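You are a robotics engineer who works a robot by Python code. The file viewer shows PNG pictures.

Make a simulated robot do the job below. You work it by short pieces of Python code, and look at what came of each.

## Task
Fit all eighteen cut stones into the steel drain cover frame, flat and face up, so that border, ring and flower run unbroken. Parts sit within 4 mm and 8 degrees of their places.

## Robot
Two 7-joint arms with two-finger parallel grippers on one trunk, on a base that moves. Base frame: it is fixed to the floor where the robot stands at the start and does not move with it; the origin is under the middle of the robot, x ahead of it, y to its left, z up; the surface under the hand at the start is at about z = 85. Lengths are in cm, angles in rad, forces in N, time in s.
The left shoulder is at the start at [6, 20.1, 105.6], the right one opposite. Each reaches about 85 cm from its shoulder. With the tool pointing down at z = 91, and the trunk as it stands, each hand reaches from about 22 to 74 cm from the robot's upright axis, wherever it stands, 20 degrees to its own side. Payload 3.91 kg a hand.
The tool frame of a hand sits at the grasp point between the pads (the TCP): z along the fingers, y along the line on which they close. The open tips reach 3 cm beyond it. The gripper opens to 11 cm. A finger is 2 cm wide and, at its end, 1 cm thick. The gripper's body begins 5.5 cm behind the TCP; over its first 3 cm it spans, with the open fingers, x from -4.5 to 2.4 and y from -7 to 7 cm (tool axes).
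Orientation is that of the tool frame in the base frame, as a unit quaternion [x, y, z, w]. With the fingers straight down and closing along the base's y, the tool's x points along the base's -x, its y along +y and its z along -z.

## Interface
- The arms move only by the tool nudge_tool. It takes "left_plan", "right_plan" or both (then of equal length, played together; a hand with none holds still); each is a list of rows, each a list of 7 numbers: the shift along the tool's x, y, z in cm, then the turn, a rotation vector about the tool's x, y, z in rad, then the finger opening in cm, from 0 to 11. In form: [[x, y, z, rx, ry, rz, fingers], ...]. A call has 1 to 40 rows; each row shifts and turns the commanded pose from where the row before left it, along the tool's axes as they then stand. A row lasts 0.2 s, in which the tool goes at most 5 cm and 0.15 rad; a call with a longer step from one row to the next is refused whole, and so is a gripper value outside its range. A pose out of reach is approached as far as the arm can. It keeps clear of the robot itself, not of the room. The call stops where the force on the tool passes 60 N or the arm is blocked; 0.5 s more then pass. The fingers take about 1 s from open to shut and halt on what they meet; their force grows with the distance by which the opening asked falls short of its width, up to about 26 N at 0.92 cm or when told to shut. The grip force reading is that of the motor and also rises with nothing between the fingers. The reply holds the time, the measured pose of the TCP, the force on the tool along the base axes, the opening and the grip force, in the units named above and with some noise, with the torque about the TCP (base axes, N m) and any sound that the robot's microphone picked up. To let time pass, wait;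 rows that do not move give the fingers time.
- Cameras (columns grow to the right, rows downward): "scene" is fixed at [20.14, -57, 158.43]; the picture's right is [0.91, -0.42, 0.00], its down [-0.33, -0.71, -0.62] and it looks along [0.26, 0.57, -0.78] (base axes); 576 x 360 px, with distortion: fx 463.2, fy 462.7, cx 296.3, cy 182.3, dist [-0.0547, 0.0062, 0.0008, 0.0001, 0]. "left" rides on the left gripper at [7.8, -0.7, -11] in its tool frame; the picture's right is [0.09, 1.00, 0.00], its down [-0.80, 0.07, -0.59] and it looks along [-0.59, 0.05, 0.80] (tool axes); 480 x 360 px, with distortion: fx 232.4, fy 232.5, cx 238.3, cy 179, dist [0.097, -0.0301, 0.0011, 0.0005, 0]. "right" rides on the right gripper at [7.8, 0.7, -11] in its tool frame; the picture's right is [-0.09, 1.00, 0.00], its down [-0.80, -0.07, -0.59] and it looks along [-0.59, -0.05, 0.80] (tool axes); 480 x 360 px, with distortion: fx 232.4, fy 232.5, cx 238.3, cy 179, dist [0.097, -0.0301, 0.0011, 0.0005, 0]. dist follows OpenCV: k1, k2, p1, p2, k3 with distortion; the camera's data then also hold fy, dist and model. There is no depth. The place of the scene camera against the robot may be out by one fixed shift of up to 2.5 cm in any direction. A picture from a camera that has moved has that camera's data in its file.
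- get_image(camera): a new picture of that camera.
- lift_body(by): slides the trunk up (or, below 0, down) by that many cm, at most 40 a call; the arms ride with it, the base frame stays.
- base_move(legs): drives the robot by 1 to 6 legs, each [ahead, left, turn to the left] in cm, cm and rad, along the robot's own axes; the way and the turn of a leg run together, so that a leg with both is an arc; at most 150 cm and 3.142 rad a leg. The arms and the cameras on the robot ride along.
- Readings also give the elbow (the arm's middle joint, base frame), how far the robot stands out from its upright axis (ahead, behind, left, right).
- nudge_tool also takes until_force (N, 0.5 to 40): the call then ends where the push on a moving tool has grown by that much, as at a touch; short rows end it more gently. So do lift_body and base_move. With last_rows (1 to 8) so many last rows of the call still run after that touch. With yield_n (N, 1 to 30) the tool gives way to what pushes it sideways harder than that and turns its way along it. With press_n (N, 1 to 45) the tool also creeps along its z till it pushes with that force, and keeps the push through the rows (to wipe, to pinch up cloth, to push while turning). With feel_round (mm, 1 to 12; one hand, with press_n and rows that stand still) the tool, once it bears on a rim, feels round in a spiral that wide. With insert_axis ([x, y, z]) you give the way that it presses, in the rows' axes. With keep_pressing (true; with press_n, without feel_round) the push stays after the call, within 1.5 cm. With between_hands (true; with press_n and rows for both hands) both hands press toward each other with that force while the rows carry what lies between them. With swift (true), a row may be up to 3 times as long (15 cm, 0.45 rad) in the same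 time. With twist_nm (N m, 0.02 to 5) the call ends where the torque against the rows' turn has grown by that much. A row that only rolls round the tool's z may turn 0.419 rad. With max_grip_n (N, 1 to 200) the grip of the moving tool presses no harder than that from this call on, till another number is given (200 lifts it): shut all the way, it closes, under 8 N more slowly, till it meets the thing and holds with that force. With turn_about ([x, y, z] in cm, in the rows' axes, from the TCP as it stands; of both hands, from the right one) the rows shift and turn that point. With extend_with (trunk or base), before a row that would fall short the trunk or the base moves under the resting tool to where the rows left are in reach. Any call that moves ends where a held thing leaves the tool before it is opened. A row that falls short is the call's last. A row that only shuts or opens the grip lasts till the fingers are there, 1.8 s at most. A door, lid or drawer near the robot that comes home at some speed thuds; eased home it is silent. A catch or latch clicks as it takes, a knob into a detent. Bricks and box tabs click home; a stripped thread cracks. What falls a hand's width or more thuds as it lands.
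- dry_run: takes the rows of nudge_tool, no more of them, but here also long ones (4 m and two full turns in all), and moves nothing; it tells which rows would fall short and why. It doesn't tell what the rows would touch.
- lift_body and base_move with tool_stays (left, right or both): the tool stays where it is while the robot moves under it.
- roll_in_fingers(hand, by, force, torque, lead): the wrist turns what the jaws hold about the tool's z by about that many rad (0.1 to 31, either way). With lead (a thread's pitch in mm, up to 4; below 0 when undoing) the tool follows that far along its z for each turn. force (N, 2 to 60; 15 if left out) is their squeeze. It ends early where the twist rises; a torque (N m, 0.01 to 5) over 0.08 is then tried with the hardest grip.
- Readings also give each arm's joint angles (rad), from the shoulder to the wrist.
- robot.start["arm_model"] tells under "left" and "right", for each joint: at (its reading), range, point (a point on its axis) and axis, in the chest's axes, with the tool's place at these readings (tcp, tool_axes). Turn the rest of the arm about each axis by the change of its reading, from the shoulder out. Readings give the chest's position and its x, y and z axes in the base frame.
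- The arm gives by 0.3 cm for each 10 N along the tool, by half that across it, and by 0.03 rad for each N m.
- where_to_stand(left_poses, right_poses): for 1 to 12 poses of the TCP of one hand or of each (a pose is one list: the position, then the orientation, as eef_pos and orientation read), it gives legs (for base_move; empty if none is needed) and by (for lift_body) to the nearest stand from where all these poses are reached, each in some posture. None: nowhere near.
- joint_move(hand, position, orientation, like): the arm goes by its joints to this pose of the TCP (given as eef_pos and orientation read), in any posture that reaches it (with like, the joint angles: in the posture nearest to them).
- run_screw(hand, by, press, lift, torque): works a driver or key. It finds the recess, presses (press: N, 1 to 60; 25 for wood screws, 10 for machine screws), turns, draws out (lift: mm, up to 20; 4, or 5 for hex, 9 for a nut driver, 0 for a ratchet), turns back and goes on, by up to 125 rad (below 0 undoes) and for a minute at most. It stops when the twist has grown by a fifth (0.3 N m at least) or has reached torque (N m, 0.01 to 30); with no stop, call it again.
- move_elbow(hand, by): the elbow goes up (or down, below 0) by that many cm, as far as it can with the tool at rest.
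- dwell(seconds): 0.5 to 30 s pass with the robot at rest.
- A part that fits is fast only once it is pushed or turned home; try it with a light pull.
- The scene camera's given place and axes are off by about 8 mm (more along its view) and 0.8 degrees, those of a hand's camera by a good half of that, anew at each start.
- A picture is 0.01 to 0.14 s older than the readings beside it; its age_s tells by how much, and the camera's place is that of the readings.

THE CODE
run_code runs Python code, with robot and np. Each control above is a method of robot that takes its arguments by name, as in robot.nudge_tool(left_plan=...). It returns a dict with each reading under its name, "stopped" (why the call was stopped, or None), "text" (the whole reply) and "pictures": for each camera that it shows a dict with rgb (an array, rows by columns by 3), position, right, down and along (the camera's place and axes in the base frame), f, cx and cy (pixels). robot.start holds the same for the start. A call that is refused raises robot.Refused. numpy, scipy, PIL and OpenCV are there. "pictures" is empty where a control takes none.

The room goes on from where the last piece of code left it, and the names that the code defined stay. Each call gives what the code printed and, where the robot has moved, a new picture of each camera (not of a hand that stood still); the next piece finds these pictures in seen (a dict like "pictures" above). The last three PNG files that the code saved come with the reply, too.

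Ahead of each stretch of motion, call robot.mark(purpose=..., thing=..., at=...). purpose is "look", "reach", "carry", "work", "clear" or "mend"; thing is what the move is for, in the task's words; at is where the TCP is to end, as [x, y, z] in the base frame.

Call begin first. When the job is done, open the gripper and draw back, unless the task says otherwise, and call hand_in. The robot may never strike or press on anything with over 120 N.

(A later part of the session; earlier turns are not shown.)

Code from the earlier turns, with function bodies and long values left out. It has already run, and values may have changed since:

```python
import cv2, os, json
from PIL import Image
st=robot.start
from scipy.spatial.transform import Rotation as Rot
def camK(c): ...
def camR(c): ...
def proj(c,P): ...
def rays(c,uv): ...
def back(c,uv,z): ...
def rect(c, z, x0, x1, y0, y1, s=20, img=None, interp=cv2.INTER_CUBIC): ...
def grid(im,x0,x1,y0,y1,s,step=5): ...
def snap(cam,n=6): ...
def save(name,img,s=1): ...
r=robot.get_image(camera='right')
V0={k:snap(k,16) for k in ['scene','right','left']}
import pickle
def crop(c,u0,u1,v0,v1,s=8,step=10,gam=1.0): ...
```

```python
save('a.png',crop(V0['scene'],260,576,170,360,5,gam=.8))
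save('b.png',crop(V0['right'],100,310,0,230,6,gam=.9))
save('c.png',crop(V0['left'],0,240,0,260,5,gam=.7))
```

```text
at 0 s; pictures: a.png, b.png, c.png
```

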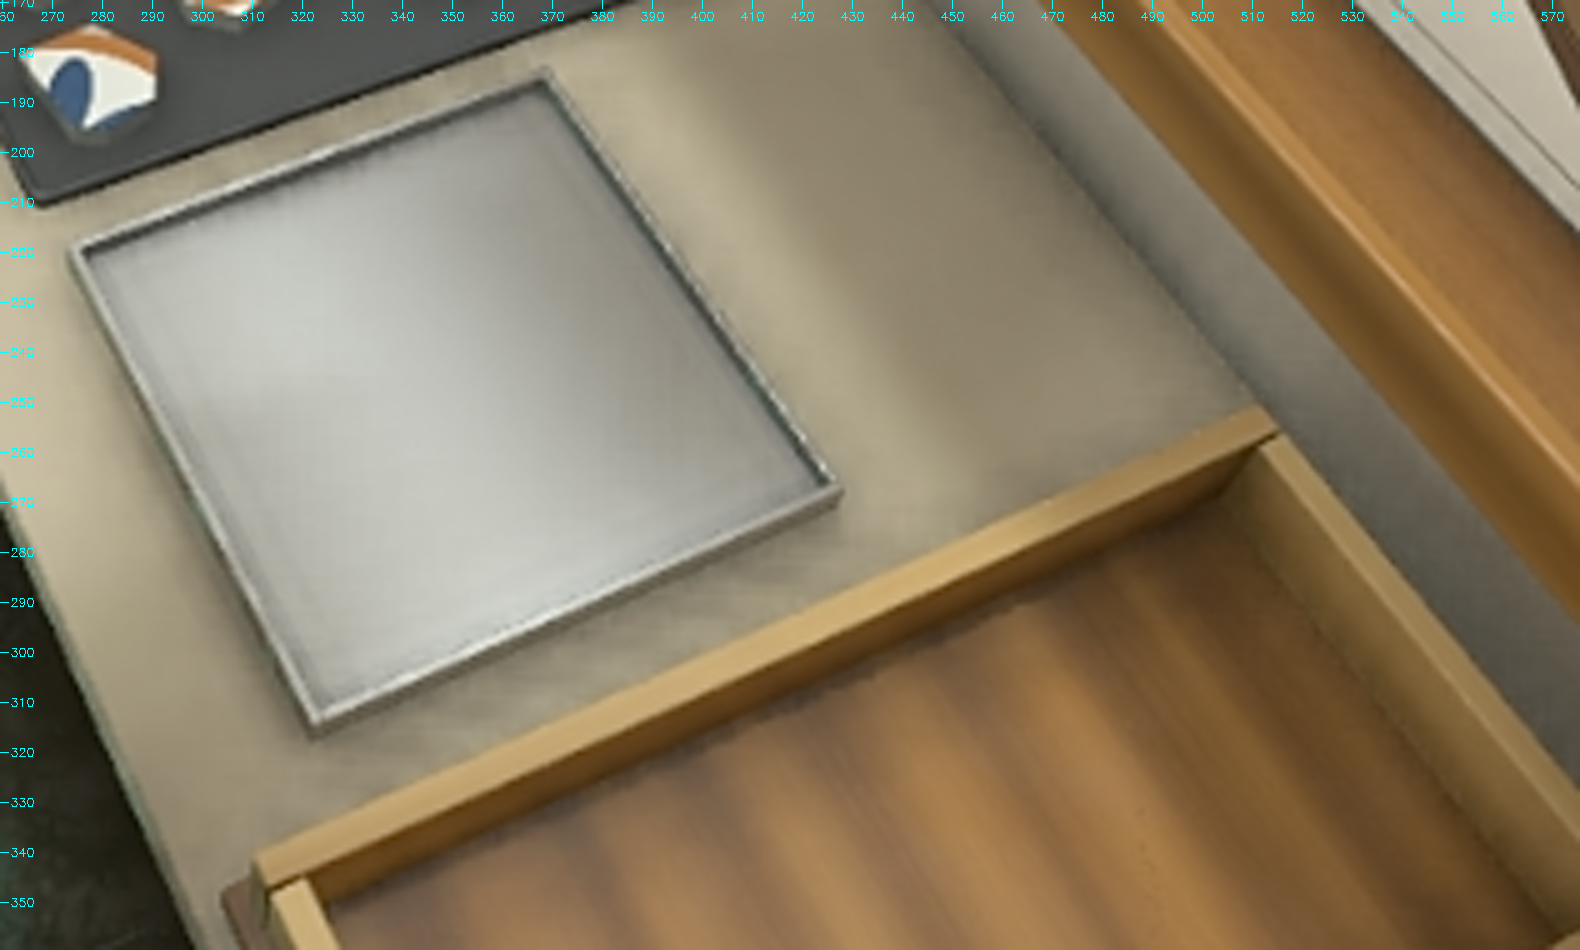

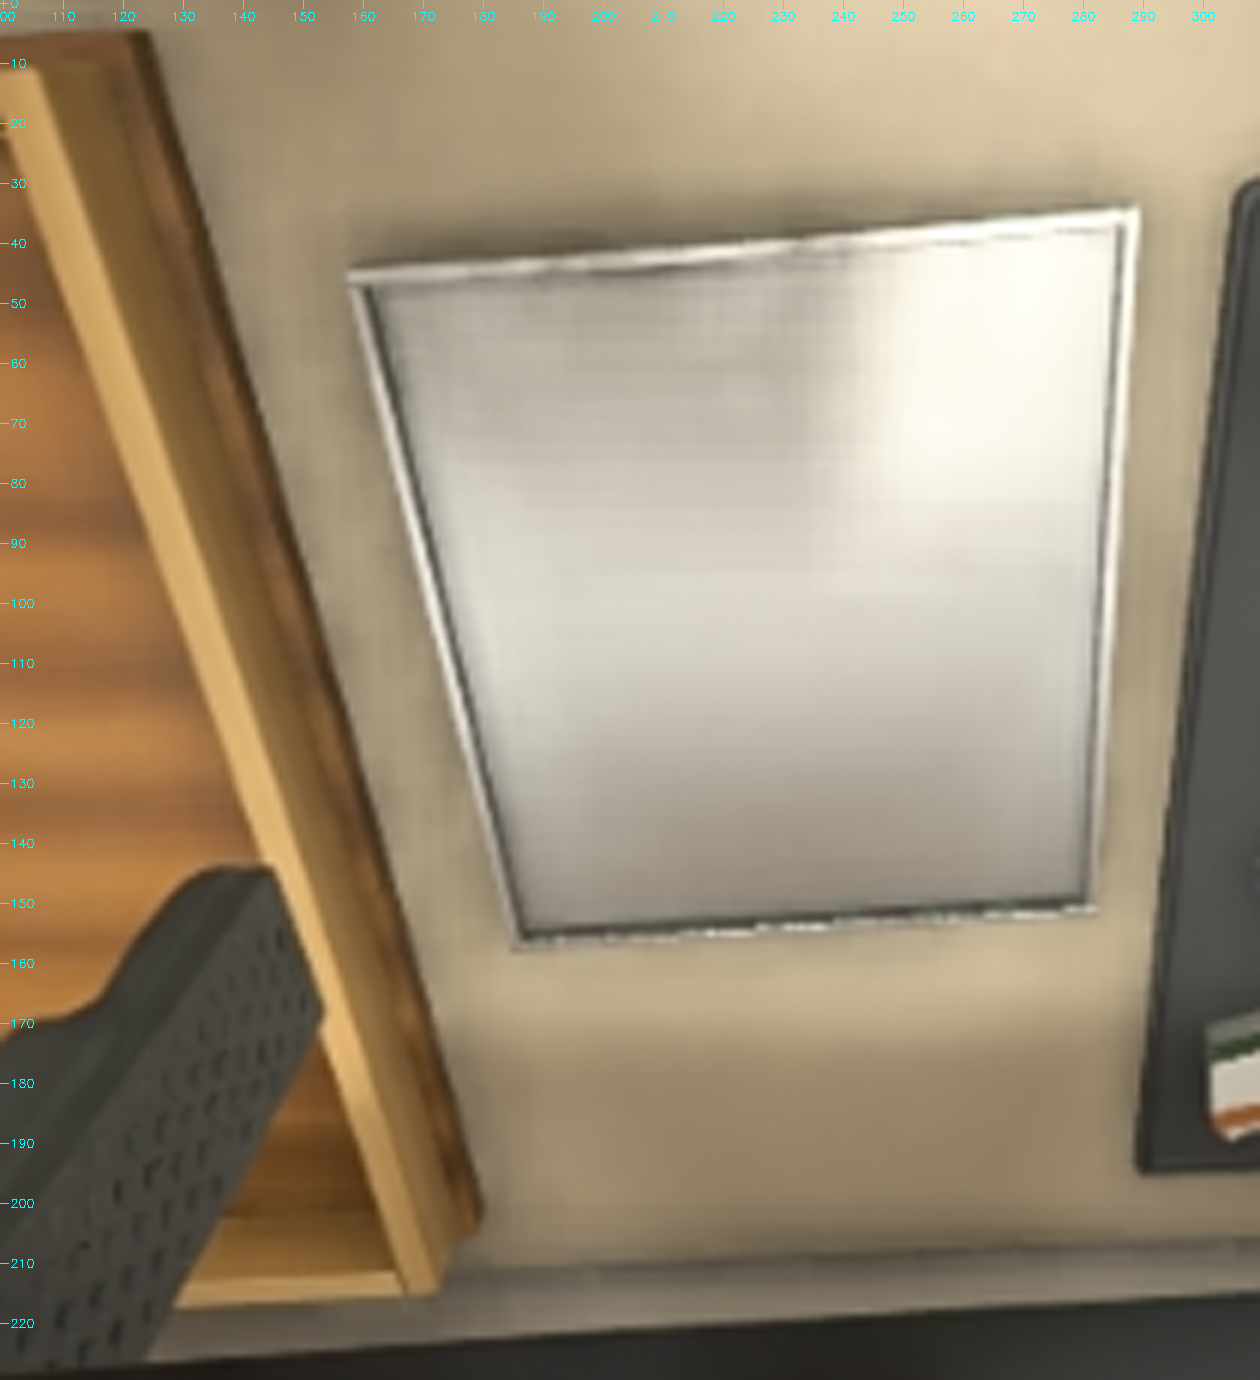

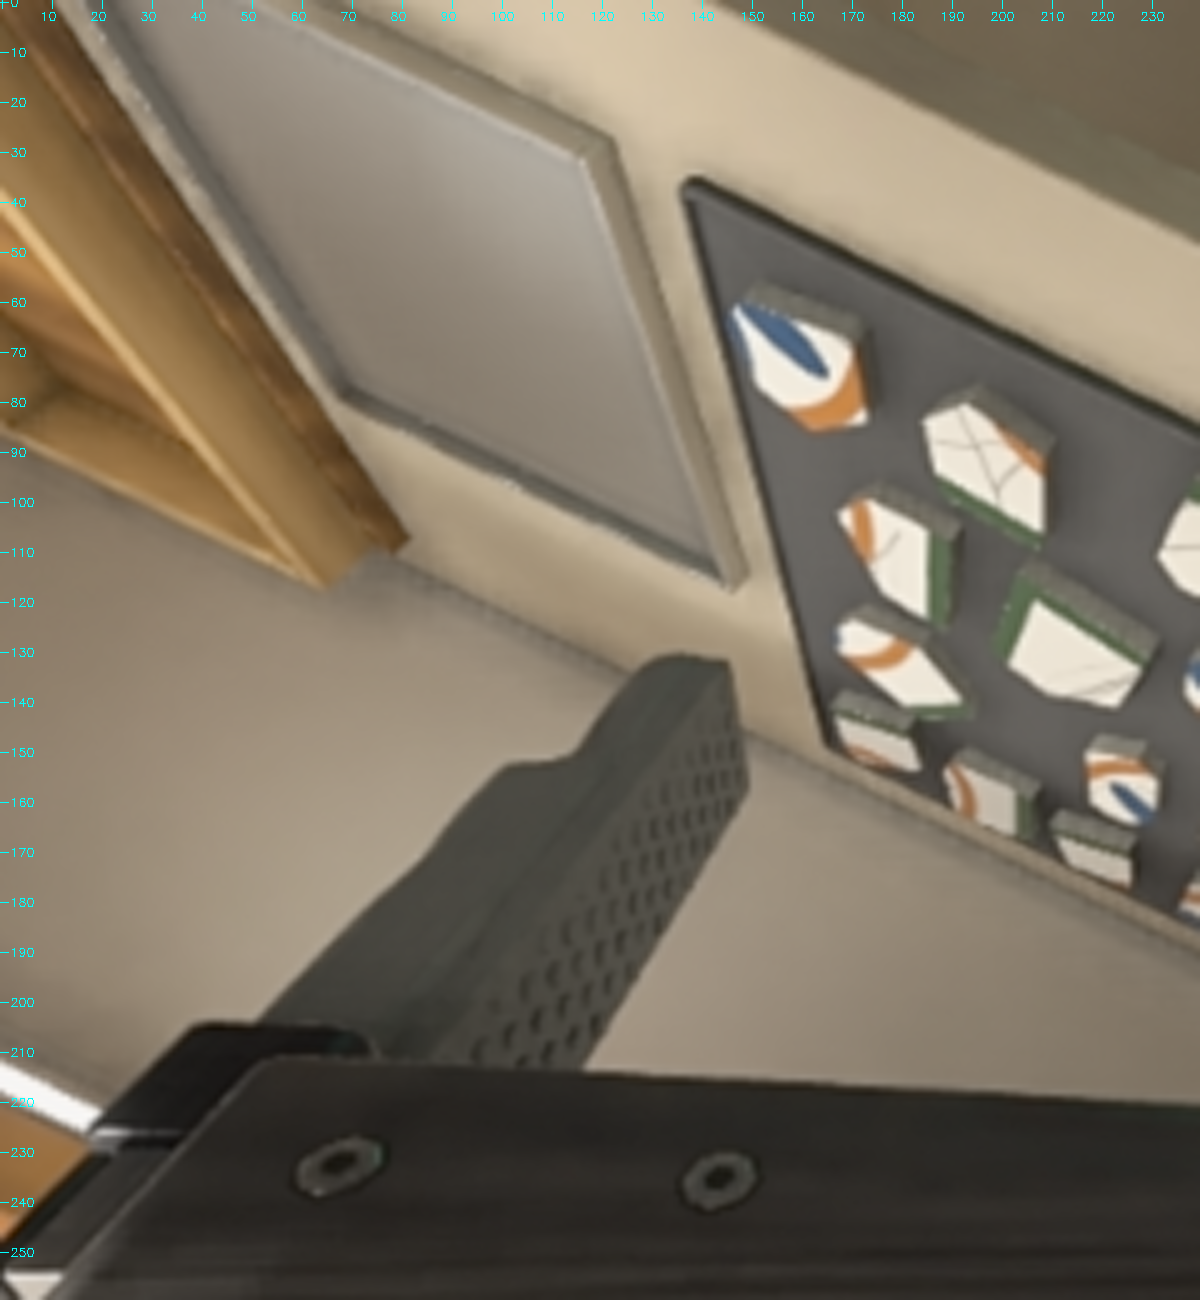

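```python
from scipy.optimize import least_squares
def cp(u0,v0,s): return lambda x,y:(u0+x/s-.5,v0+y/s-.5)
S=cp(200,70,7);Rr=cp(280,5,7);L=cp(130,30,7)
S2=cp(260,170,5);R2=cp(100,0,6);L2=cp(0,0,5);F3=cp(0,0,3)
pts={
'G0':(S(621,527),Rr(688,627),L(541,631)),'G1':(S(590,411),Rr(882,654),L(689,725)),'G2':(S(787,501),Rr(588,821),L(500,719)),
'G3':(S(695,398),Rr(806,782),L(654,779)),'G4':(S(780,452),Rr(659,844),L(555,762)),
'C0':(S(262,424),Rr(1245,175),L(876,549)),'C1':(S(289,496),Rr(1087,186),L(753,488)),'C2':(S(371,392),Rr(1163,372),L(840,652)),
'C3':(S(413,447),Rr(1023,400),L(741,613)),'C4':(S(396,478),Rr(989,354),L(711,568)),
'B0':(S(501,558),Rr(752,454),L(551,538)),'B1':(S(537,657),Rr(566,450),L(402,455)),'B2':(S(470,696),Rr(577,345),L(383,379)),'B3':(S(401,673),Rr(671,251),L(444,354)),
'F0':(S(833,592),Rr(441,824),L(387,657)),'F1':(S(648,641),Rr(504,600),L(389,532)),'F2':(S(755,722),Rr(324,677),L(263,511)),
'E0':(S(326,226),None,L(1099,809)),'E1':(S(143,180),None,L(1358,792)),'I0':(S(519,167),None,L(1030,944)),'I1':(S(468,98),None,L(1166,1002)),'I2':(S(457,196),None,L(1057,899)),
'N0':(S(1187,521),Rr(304,1169),None),'N1':(S(1298,610),Rr(152,1204),None),'N2':(S(1263,484),Rr(305,1238),L(379,868)),'N3':(S(1386,548),Rr(176,1296),None),
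'M0':(None,Rr(1346,1005),L(1069,1118)),'R0':(None,Rr(1151,1187),L(963,1153)),'L0':(None,Rr(1126,886),L(903,971)),'L1':(None,Rr(1009,1047),L(846,1018)),
'f_nl':(S2(74,254),R2(1131,214),L2(582,159)),'f_fl':(S2(546,74),R2(1092,908),L2(728,588)),'f_fr':(S2(839,487),R2(516,947),L2(335,398)),'f_nr':(S2(316,720),R2(356,277),None),
't_far':(S2(1256,405),R2(437,1293),L2(324,589)),'t_near':(S2(254,861),R2(38,68),None),
'm_fl':(None,Rr(1215,1290),L(1036,1223)),'m_fr':(S(1503,622),Rr(68,1333),L(246,835)),'m_nr':(S(474,990),Rr(186,181),L(52,42)),'m_nl':(S(80,185),None,L(1517,742)),
'tab_fl':(None,F3(1376,603),F3(858,634)),
}
names=list(pts); cams=['scene','right','left']
def adj(c,p):
    d=dict(c); R=camR(c)@Rot.from_rotvec(p[3:6]).as_matrix().T
    d['position']=c['position']+p[:3]; d['right'],d['down'],d['along']=R; return d
def unpack(x): return [adj(V0[k],x[6*i:6*i+6]) for i,k in enumerate(cams)],x[18],x[19:].reshape(-1,3)
P0=np.array([back(V0['right'],pts[n][1],86.3)[0] if pts[n][1] is not None else back(V0['left'],pts[n][2],86.3)[0] for n in names])
def res(x):
    C,zt,P=unpack(x); r=[]
    for i,c in enumerate(C):
        uv=proj(c,P)
        for j,n in enumerate(names):
            if pts[n][i] is not None: r+=list((uv[j]-pts[n][i])/(0.4 if n[0].isupper() else 0.8))
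    for j,n in enumerate(names):
        if n[0].isupper(): r.append((P[j,2]-zt)/0.02)
    r+=list(x[0:3]/1.3)+list(x[3:6]/0.01)+list(x[6:9]/.3)+list(x[9:12]/.005)+list(x[12:15]/.3)+list(x[15:18]/.005)
    return np.array(r)
o=least_squares(res,np.r_[np.zeros(18),86.3,P0.ravel()],loss='soft_l1')
C0,zt,P=unpack(o.x); np.set_printoptions(precision=3,suppress=True,linewidth=150)
print(o.x[:19], np.sqrt(np.mean(res(o.x)**2)))
for n,p in zip(names,P):
    if not n[0].isupper(): print(n,p)
VA=dict(zip(cams,C0))
save('a.png',crop(V0['right'],380,480,160,330,8,gam=.7))
save('b.png',crop(V0['left'],0,100,190,300,8,gam=.7))
save('c.png',crop(V0['scene'],330,576,0,300,5,gam=.8))
```

```text
[ 0.436  2.434  0.388  0.003 -0.007 -0.016  0.166 -0.039 -0.076  0.003 -0.     0.001 -0.201 -0.022  0.055  0.001 -0.002 -0.001 86.889] 0.5299829248857355
f_nl [38.449 -8.552 86.482]
f_fl [58.913 -8.95  86.571]
f_fr [ 58.512 -29.459  86.671]
f_nr [ 38.098 -28.921  86.319]
t_far [ 71.24  -34.607  90.739]
t_near [ 33.385 -33.463  90.309]
m_fl [72.986 30.001 86.041]
m_fr [71.891 -6.601 85.843]
m_nr [38.293 -5.481 85.529]
m_nl [39.557 31.269 85.515]
tab_fl [77.71  33.695 85.   ]
at 0 s; pictures: a.png, b.png, c.png
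```

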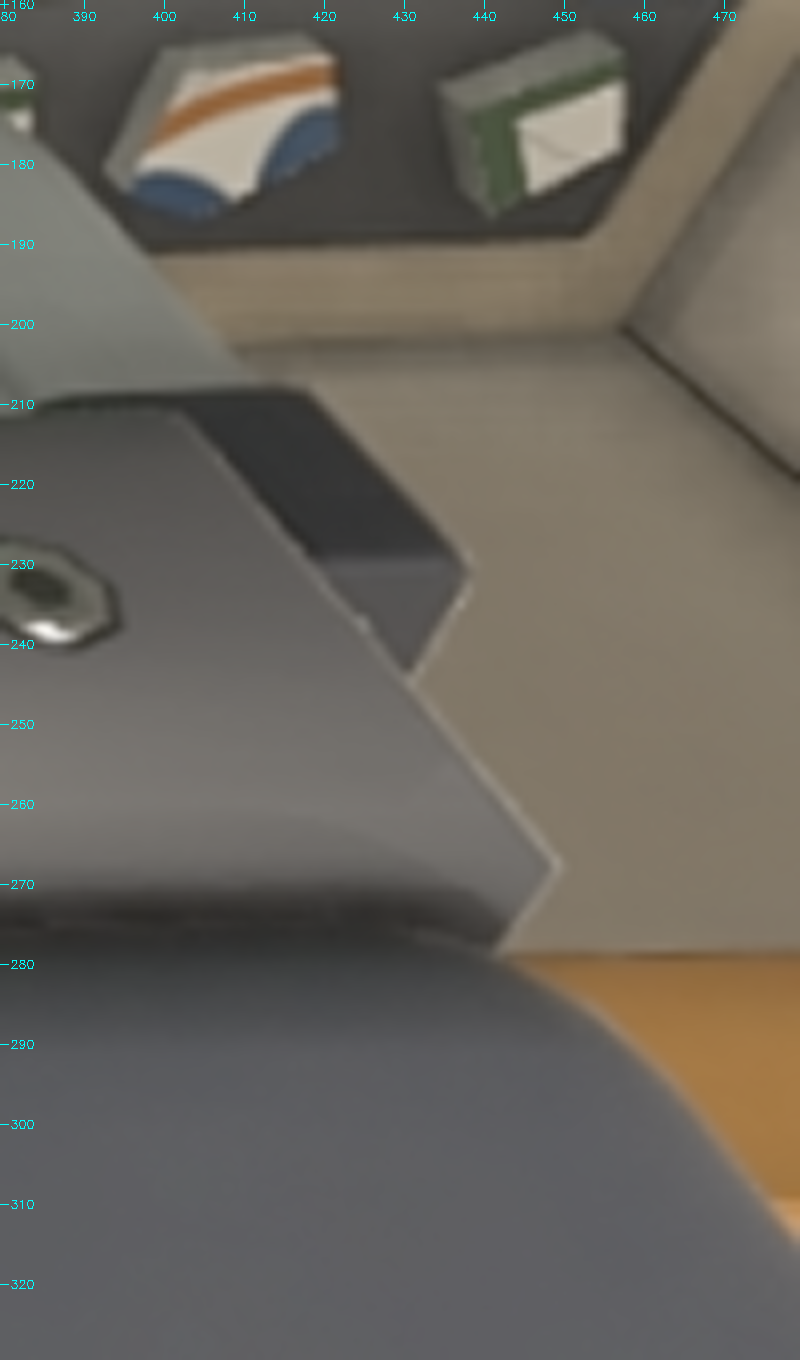

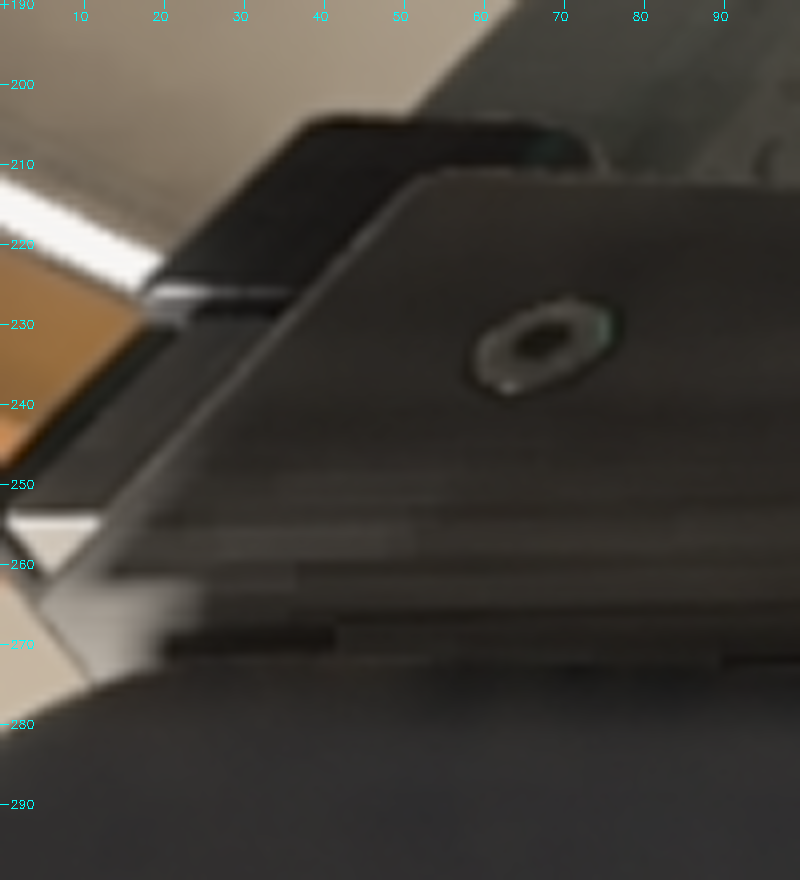

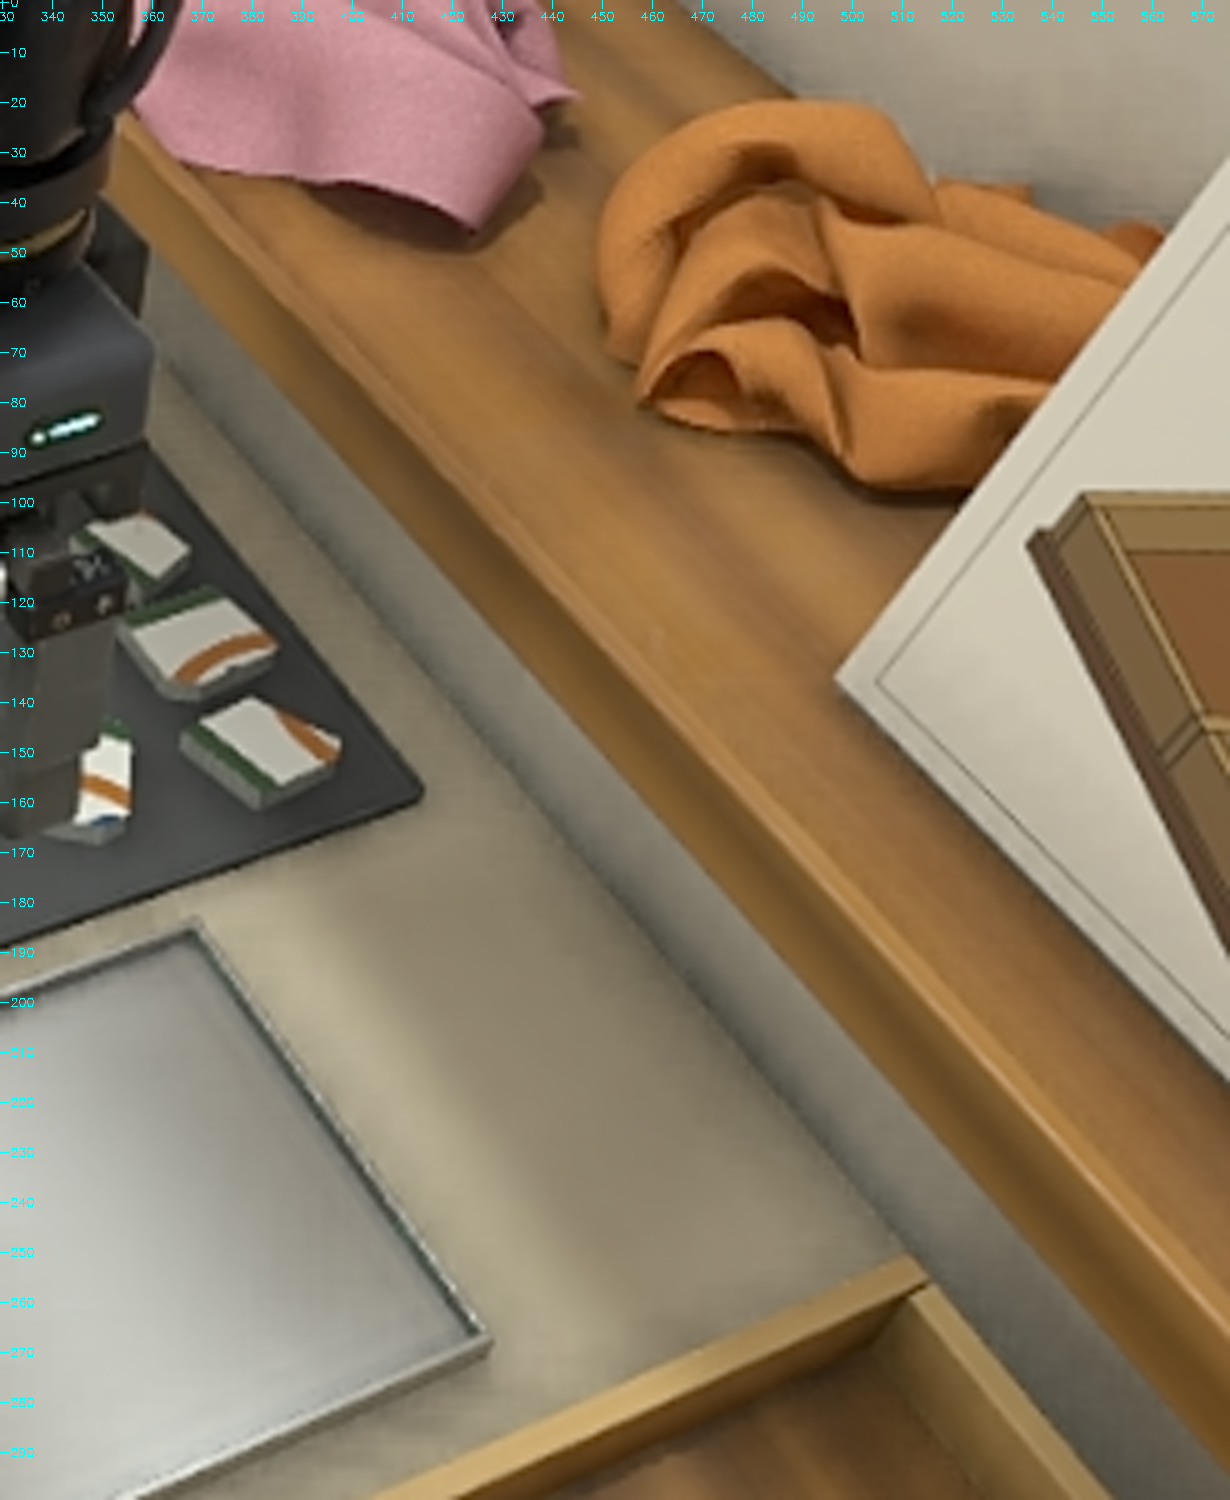

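```python
def line_fit(obs,x0):
    # line nearly along y: x=a+b*y, z=c
    def r(p):
        out=[]
        for k,uv in obs:
            c=VA[k]; d=rays(c,uv)[0]; L0=np.array([p[0],0,p[2]]); dl=np.array([p[1],1,0])
            n=np.cross(d,dl); n/=np.linalg.norm(n); out.append(n@(c['position']-L0))
        out.append((p[1]-0.027)*100)
        return out
    o=least_squares(r,x0); return o.x,o.fun
print('shelf low',line_fit([('scene',(359.1,49.5)),('scene',(575.5,292.5)),('right',(445,279)),('right',(479,278.3)),('left',(0,220)),('left',(17,228.5))],[60,0,115]))
print('shelf top',line_fit([('scene',(355.5,24.5)),('scene',(575.5,263.5)),('right',(479,310)),('left',(0,243))],[60,0,115]))
print('table near L',back(VA['left'],[F3(1186,355),F3(430,0)],85.0))
print('table near S',back(VA['scene'],[F3(570,320),F3(895,1078)],85.0))
print('table far S',back(VA['scene'],[(362,75),(510,247)],85.0), back(VA['right'],[(180,210),(309,205.5),(410,203),(457,200.5)],85))
print('table left', back(VA['scene'],[F3(610,275),F3(850,210)],85.0),back(VA['right'],[(479,167)],85),back(VA['left'],[F3(1030,497),F3(945,565)],85.0))
for z in (100,110,116,120): print('shelf back',z,back(VA['scene'],[(466,0),(488,18)],z))
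s=22
for k in cams: save(k+'_rect.png',grid(rect(VA[k],86.89,36,76,-8,33,32),36,76,-8,33,32))
```

```text
shelf low (array([ 54.9  ,   0.027, 117.746]), array([-0.082,  0.098,  0.003, -0.026, -0.014,  0.024, -0.034]))
shelf top (array([ 55.162,   0.027, 120.374]), array([ 0.1  ,  0.013, -0.176,  0.087, -0.007]))
table near L [[34.026 34.597 85.   ]
 [32.723 -3.154 85.   ]]
table near S [[ 33.916  30.607  85.   ]
 [ 31.404 -33.436  85.   ]]
table far S [[ 76.858  23.146  85.   ]
 [ 75.927 -32.27   85.   ]] [[ 75.229 -34.914  85.   ]
 [ 76.719  -1.241  85.   ]
 [ 77.815  23.132  85.   ]
 [ 77.818  33.544  85.   ]]
table left [[38.497 34.444 85.   ]
 [59.665 33.728 85.   ]] [[68.069 33.787 85.   ]] [[46.962 34.778 85.   ]
 [58.203 34.328 85.   ]]
shelf back 100 [[103.967  21.911 100.   ]
 [103.507  13.299 100.   ]]
shelf back 110 [[ 89.789   8.909 110.   ]
 [ 89.407   1.761 110.   ]]
shelf back 116 [[ 81.282   1.107 116.   ]
 [ 80.947  -5.162 116.   ]]
shelf back 120 [[ 75.611  -4.093 120.   ]
 [ 75.308  -9.777 120.   ]]
at 0 s; pictures: scene_rect.png, right_rect.png, left_rect.png
```

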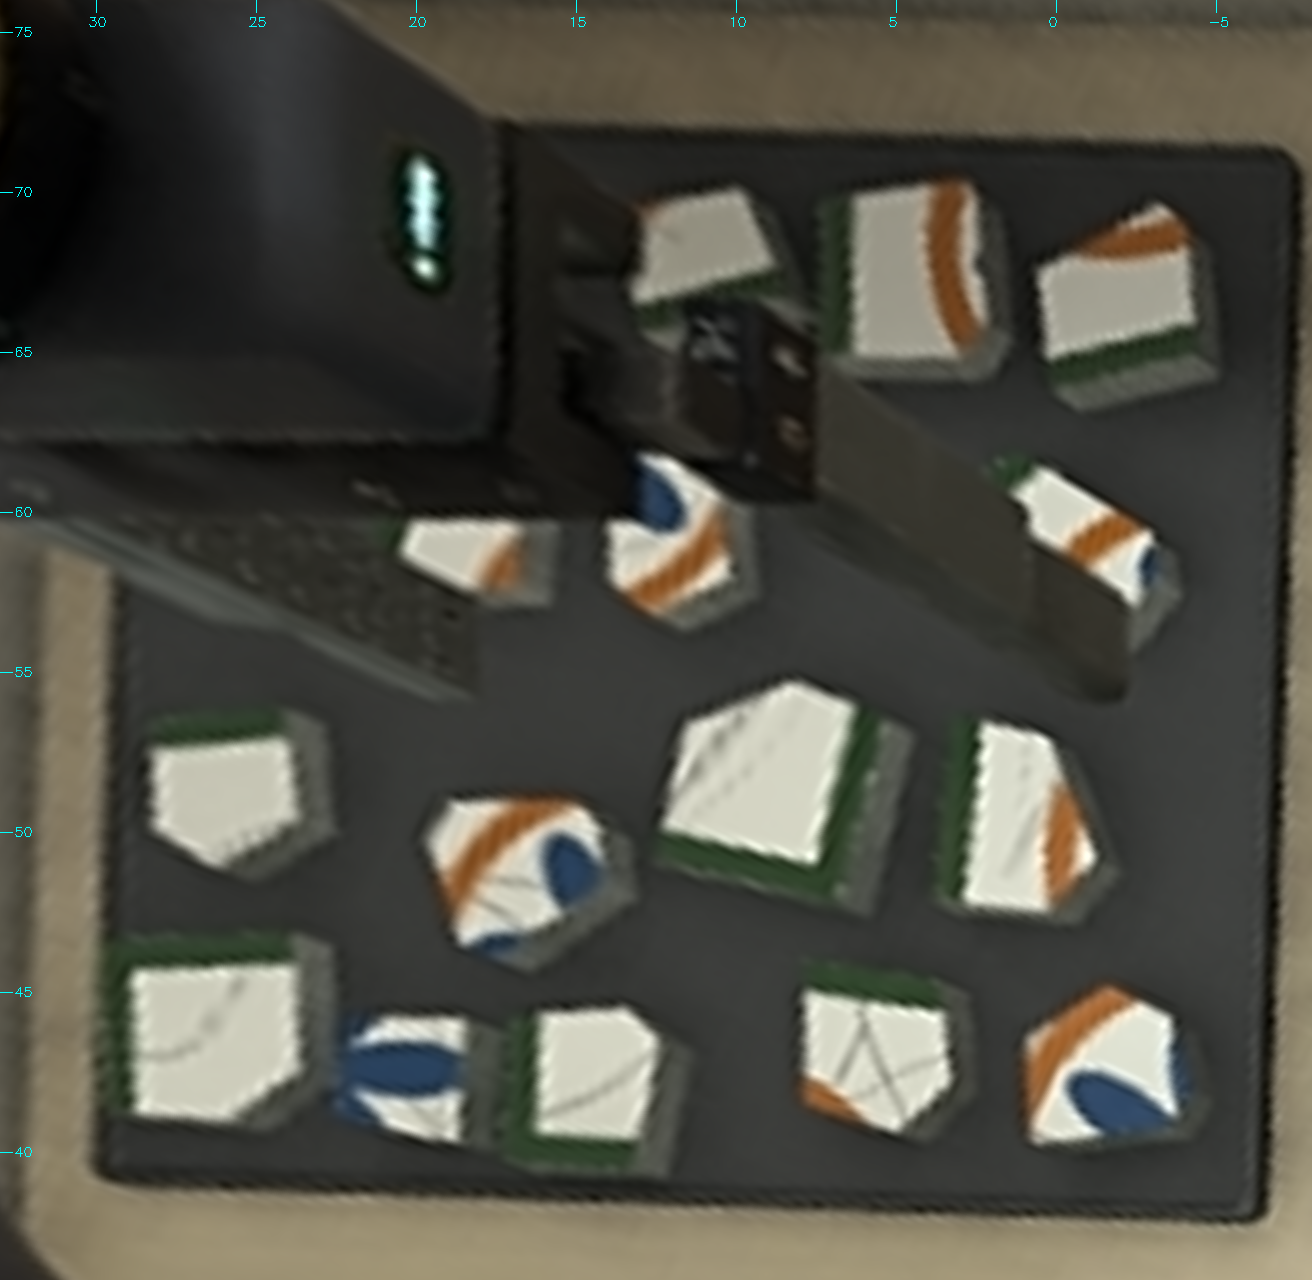

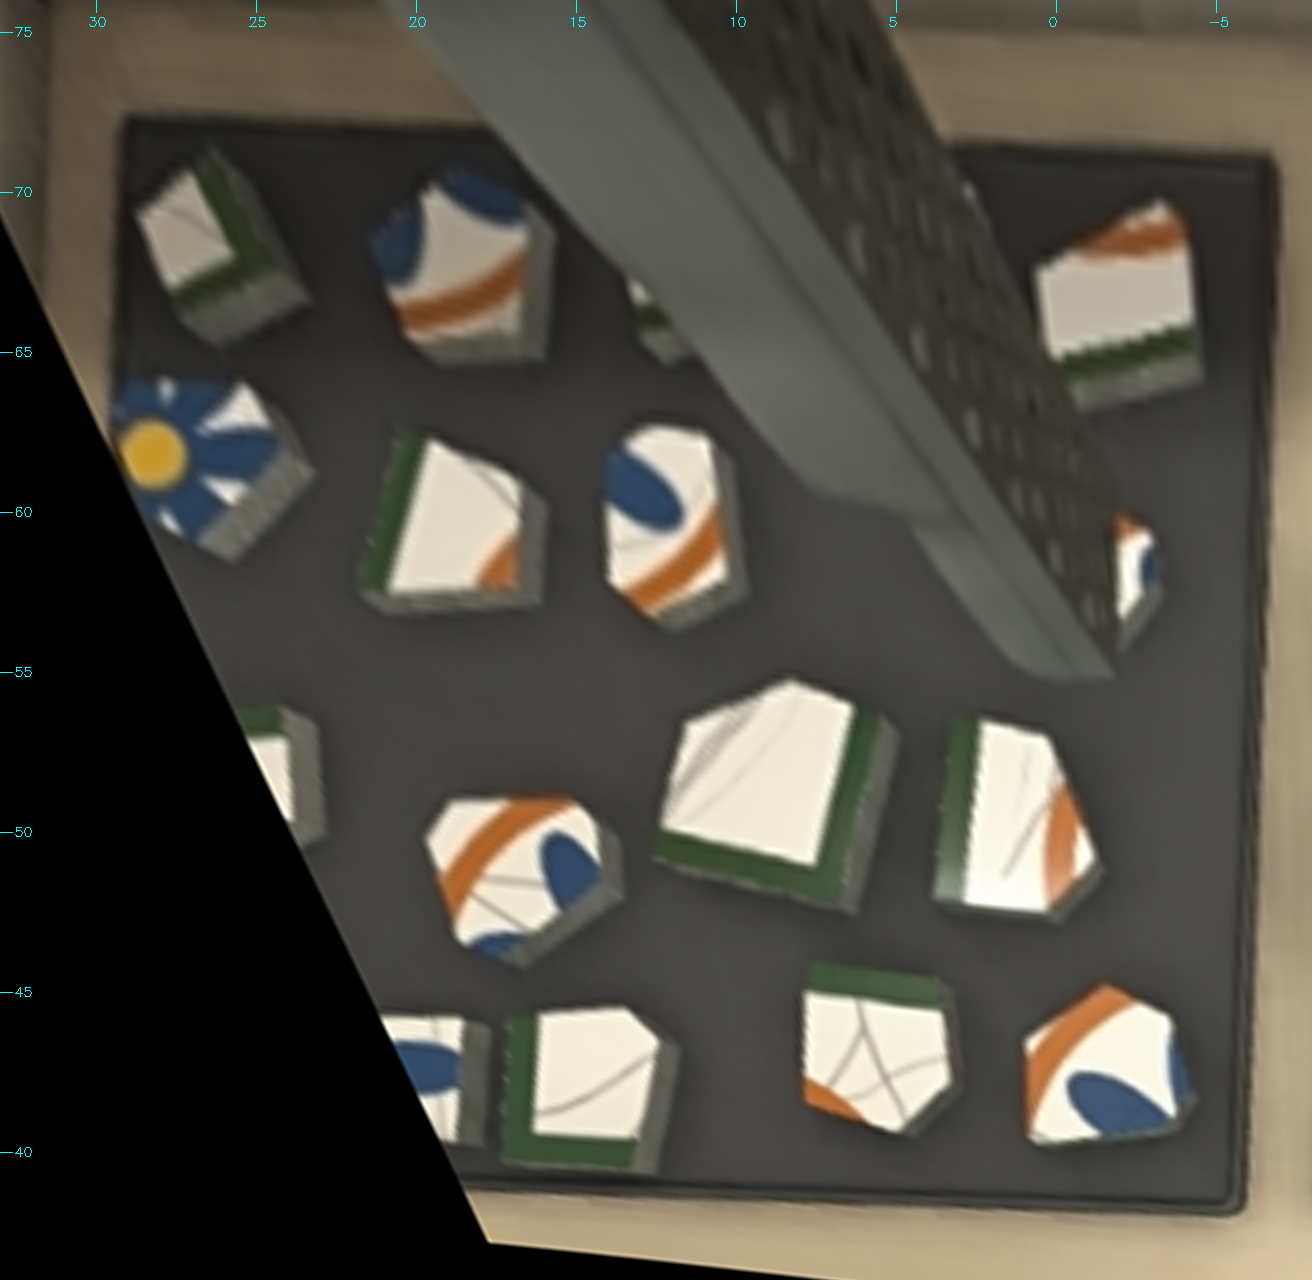

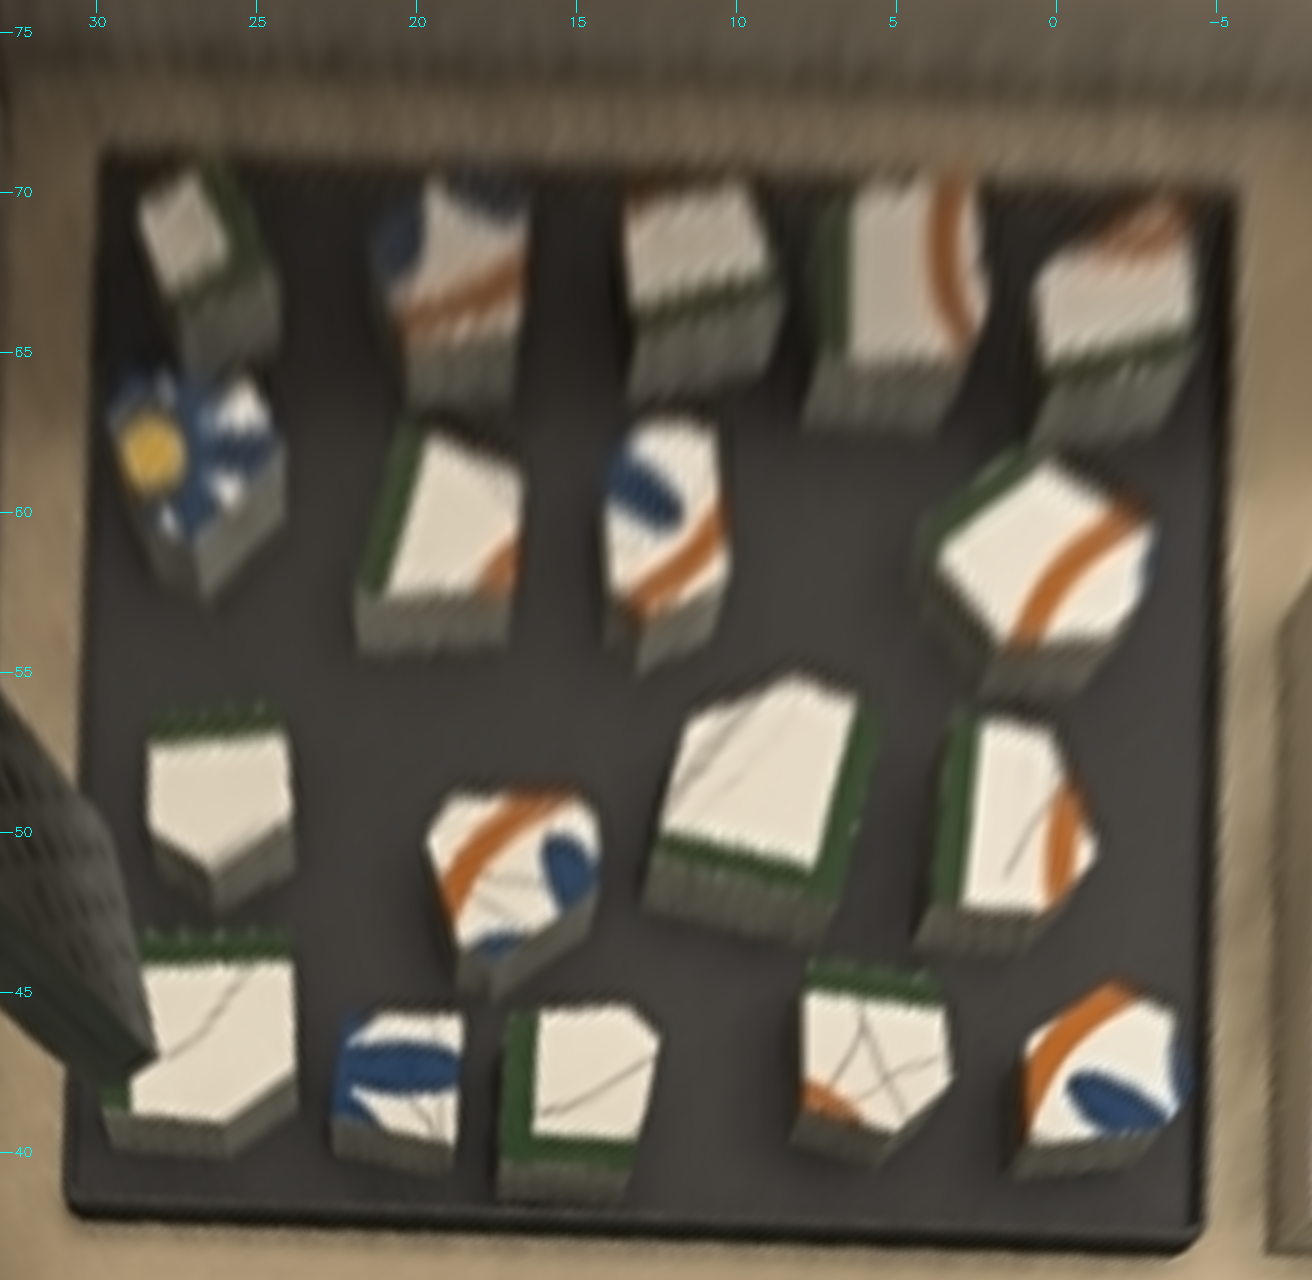

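```python
raw={
'A':[(1106,982),(1172,1015),(1192,1100),(1172,1130),(1032,1143),(1023,1042)],
'B':[(806,961),(943,979),(953,1080),(900,1134),(803,1102)],
'C':[(507,1013),(625,1005),(660,1040),(632,1169),(501,1163)],
'D':[(348,1014),(467,1017),(460,1143),(335,1112)],
'E':[(103,936),(293,930),(301,1063),(228,1122),(102,1113)],
'F':[(950,714),(1048,734),(1099,859),(1048,912),(933,899)],
'G':[(793,679),(883,715),(838,902),(654,858),(686,720)],
'H':[(452,799),(575,795),(599,822),(600,883),(497,957),(457,938),(425,840)],
'I':[(149,718),(282,707),(296,820),(215,867),(150,828)],
'J':[(1015,447),(1155,530),(1157,580),(1105,635),(1010,645),(915,530)],
'K':[(650,424),(710,432),(731,570),(652,615),(607,580),(606,457)],
'L':[(402,425),(522,474),(514,588),(360,593)],
'M':[(125,380),(245,382),(283,452),(190,543),(135,500),(110,410)],
'N':[(1163,200),(1188,225),(1196,350),(1052,387),(1035,268)],
'O':[(822,200),(968,178),(988,300),(968,352),(822,360)],
'P':[(622,208),(742,187),(785,290),(638,332)],
'Q':[(448,165),(532,190),(520,325),(402,336),(367,235)],
'R':[(213,145),(265,265),(185,315),(135,212)]}
# listed clockwise in the picture (= clockwise from above); border edges i -> i+1
bord={'B':[0],'C':[3,4],'E':[4,0],'F':[4],'G':[1,2],'I':[0],'J':[5],'L':[3],'N':[2],'O':[4],'P':[2],'R':[0,1]}
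poly={k:np.array([(76-r/32,33-c/32) for c,r in v]) for k,v in raw.items()}
def elen(p): return np.linalg.norm(np.roll(p,-1,0)-p,axis=1)
def angs(p):
    a=np.roll(p,-1,0)-p; b=np.roll(p,1,0)-p
    return np.degrees(np.arccos((a*b).sum(1)/np.linalg.norm(a,axis=1)/np.linalg.norm(b,axis=1)))
info={}
for k,p in poly.items():
    l=elen(p);a=angs(p);n=len(p)
    print(k,'len',np.round(l,1),'ang',np.round(a))
    if k in bord:
        i0=bord[k][0];i1=bord[k][-1]
        info[k]=dict(sa=a[i0],sl=l[(i0-1)%n],ea=a[(i1+1)%n],el=l[(i1+1)%n],b=[l[i] for i in bord[k]])
for k,v in info.items(): print(k,{a:np.round(b,1).tolist() for a,b in v.items()})
import itertools
def cost(a,b): return ((info[a]['ea']+info[b]['sa']-180)/3)**2+((info[a]['el']-info[b]['sl'])/.2)**2
sols=[]
def rec(seq,run,c):
    if c>45: return
    if len(seq)==12:
        sols.append((c+cost(seq[-1],seq[0])+((run+info[seq[0]]['b'][0]-19.8)/.25)**2,''.join(seq)));return
    for k in info:
        if k in seq: continue
        cc=c+cost(seq[-1],k); b=info[k]['b']
        if len(b)==2: rec(seq+[k],b[1]+.22,cc+((run+b[0]-19.8)/.25)**2)
        elif run+b[0]<18: rec(seq+[k],run+b[0]+.22,cc)
rec(['G'],info['G']['b'][1]+.22,0)
print(sorted(sols)[:8])
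print('wall floor',back(VA['scene'],[F3(520,848),F3(730,778)],0))
```

```text
A len [2.3 2.7 1.1 4.4 3.2 3.2] ang [118. 130. 133. 129.  90. 121.]
B len [4.3 3.2 2.4 3.2 4.4] ang [ 84. 103. 130. 116. 107.]
C len [3.7 1.5 4.1 4.1 4.7] ang [ 96. 131. 123. 100.  90.]
D len [3.7 3.9 4.  3.1] ang [96. 88. 79. 96.]
E len [5.9 4.2 2.9 3.9 5.5] ang [ 92.  92. 126. 137.  94.]
F len [3.1 4.2 2.3 3.6 5.8] ang [ 84. 124. 114. 127.  91.]
G len [3.  6.  5.9 4.4 3.6] ang [137.  98.  90.  90. 124.]
H len [3.8 1.1 1.9 4.  1.4 3.2 1.5] ang [125. 130. 139. 125. 119. 133. 129.]
I len [4.2 3.6 2.9 2.4 3.4] ang [ 94.  92. 113. 119. 121.]
J len [5.1 1.6 2.4 3.  4.7 4.1] ang [110. 123. 134. 139. 124.  90.]
K len [1.9 4.4 2.8 1.8 3.8 1.7] ang [136. 106. 111. 112. 128. 126.]
L len [4.1 3.6 4.8 5.4] ang [ 82. 108.  96.  74.]
M len [3.8 2.5 4.1 2.2 2.9 1. ] ang [116. 119. 106.  98. 144. 138.]
N len [1.1 3.9 4.6 3.8 4.5] ang [107. 139. 101.  84. 110.]
O len [4.6 3.9 1.7 4.6 5. ] ang [ 99.  91. 150. 114.  87.]
P len [3.8 3.5 4.8 3.9] ang [ 93. 103.  83.  81.]
Q len [2.7 4.2 3.7 3.3 3.3] ang [123. 101. 100. 104. 112.]
R len [4.1 2.9 3.6 3.2] ang [ 73.  99.  84. 105.]
B {'sa': 83.7, 'sl': 4.4, 'ea': 103.1, 'el': 3.2, 'b': [4.3]}
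C {'sa': 99.6, 'sl': 4.1, 'ea': 96.2, 'el': 3.7, 'b': [4.1, 4.7]}
E {'sa': 93.8, 'sl': 3.9, 'ea': 91.6, 'el': 4.2, 'b': [5.5, 5.9]}
F {'sa': 91.2, 'sl': 3.6, 'ea': 83.7, 'el': 3.1, 'b': [5.8]}
G {'sa': 98.3, 'sl': 3.0, 'ea': 90.4, 'el': 4.4, 'b': [6.0, 5.9]}
I {'sa': 94.2, 'sl': 3.4, 'ea': 92.3, 'el': 3.6, 'b': [4.2]}
J {'sa': 90.1, 'sl': 4.7, 'ea': 109.6, 'el': 5.1, 'b': [4.1]}
L {'sa': 74.1, 'sl': 4.8, 'ea': 81.8, 'el': 4.1, 'b': [5.4]}
N {'sa': 100.7, 'sl': 3.9, 'ea': 83.7, 'el': 3.8, 'b': [4.6]}
O {'sa': 86.9, 'sl': 4.6, 'ea': 98.6, 'el': 4.6, 'b': [5.0]}
P {'sa': 83.3, 'sl': 3.5, 'ea': 81.4, 'el': 3.9, 'b': [4.8]}
R {'sa': 72.8, 'sl': 3.2, 'ea': 83.9, 'el': 3.6, 'b': [4.1, 2.9]}
[(np.float64(26.72303706489834), 'GJLCPNEOBRIF'), (np.float64(42.76916553242489), 'GJLCPIEOBRNF'), (np.float64(44.608543795818086), 'GJLCIPEOBRNF'), (np.float64(48.811865940969135), 'GJLCPNEOBRFI'), (np.float64(69.80794847819413), 'GOBRFIEJLCPN')]
wall floor [[13.821 36.823  0.   ]
 [41.376 34.821  0.   ]]
at 0 s; pictures: none, as the robot has not moved
```

```python
def R2d(a): return np.array([[np.cos(a),-np.sin(a)],[np.sin(a),np.cos(a)]])
order='GJLCPNEOBRIF'
H0=9.9
def layout(order):
    pose={}; 
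    # side 0: along top (x=+H0), clockwise from above = toward -y
    side=0; run=0
    for k in order:
        p=poly[k]; n=len(p); i=bord[k][-1]
        a,b=p[i],p[(i+1)%n]
        if len(bord[k])==2:
            if k!=order[0]: side+=1
            run=0
        Rs=R2d(-side*np.pi/2)
        st=Rs@np.array([H0,H0-run]); d=Rs@np.array([0,-1.])
        th=np.arctan2(d[1],d[0])-np.arctan2(*(b-a)[::-1])
        pose[k]=(th,st-R2d(th)@a); run+=np.linalg.norm(b-a)+.22
    return pose
pose=layout(order)
bestv={k:'right' for k in poly}
for k in 'DEIOP': bestv[k]='scene'
for k in 'JD': bestv[k]='left'
def mosaic(pose,polys,views,zt,s=45,H=11,extra=None):
    n=int(2*H*s); g=H-(np.arange(n)+.5)/s
    X=np.stack(np.meshgrid(g,g,indexing='ij'),-1)
    out=np.zeros((n,n,3),np.float32)+60
    for k,(th,t) in pose.items():
        q=polys[k]@R2d(th).T+t
        m=np.zeros((n,n),np.uint8); pp=((H-q[:,::-1])*s-.5)
        cv2.fillPoly(m,[np.round(pp*16).astype(np.int32)],1,shift=4)
        W=(X-t)@R2d(th); c=views[k]
        uv=proj(c,np.concatenate([W,np.full((n,n,1),zt)],-1)).astype(np.float32)
        im=cv2.remap(c['rgb'],uv[...,0],uv[...,1],cv2.INTER_CUBIC)
        out[m>0]=im[m>0]
    out=np.ascontiguousarray(np.clip(out,0,255).astype(np.uint8))
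    for k,(th,t) in pose.items():
        q=polys[k]@R2d(th).T+t; pp=((H-q[:,::-1])*s-.5)
        cv2.putText(out,k,tuple(pp.mean(0).astype(int).tolist()),0,.8,(255,0,255),2)
        for i,v in enumerate(pp):
            w=v+(pp.mean(0)-v)/np.linalg.norm(pp.mean(0)-v)*16
            cv2.putText(out,str(i),(int(w[0])-4,int(w[1])+4),0,.4,(255,0,0),1)
    return out
save('a.png',mosaic(pose,poly,{k:VA[bestv[k]] for k in poly},86.89))
pin={k:(0,np.array(t)-poly[k].mean(0)) for k,t in zip('ADHKMQ',[(5,7),(5,0),(5,-7),(-4,7),(-4,0),(-4,-7)])}
save('b.png',mosaic(pin,poly,{k:VA[bestv[k]] for k in poly},86.89))
```

```text
at 0 s; pictures: a.png, b.png
```

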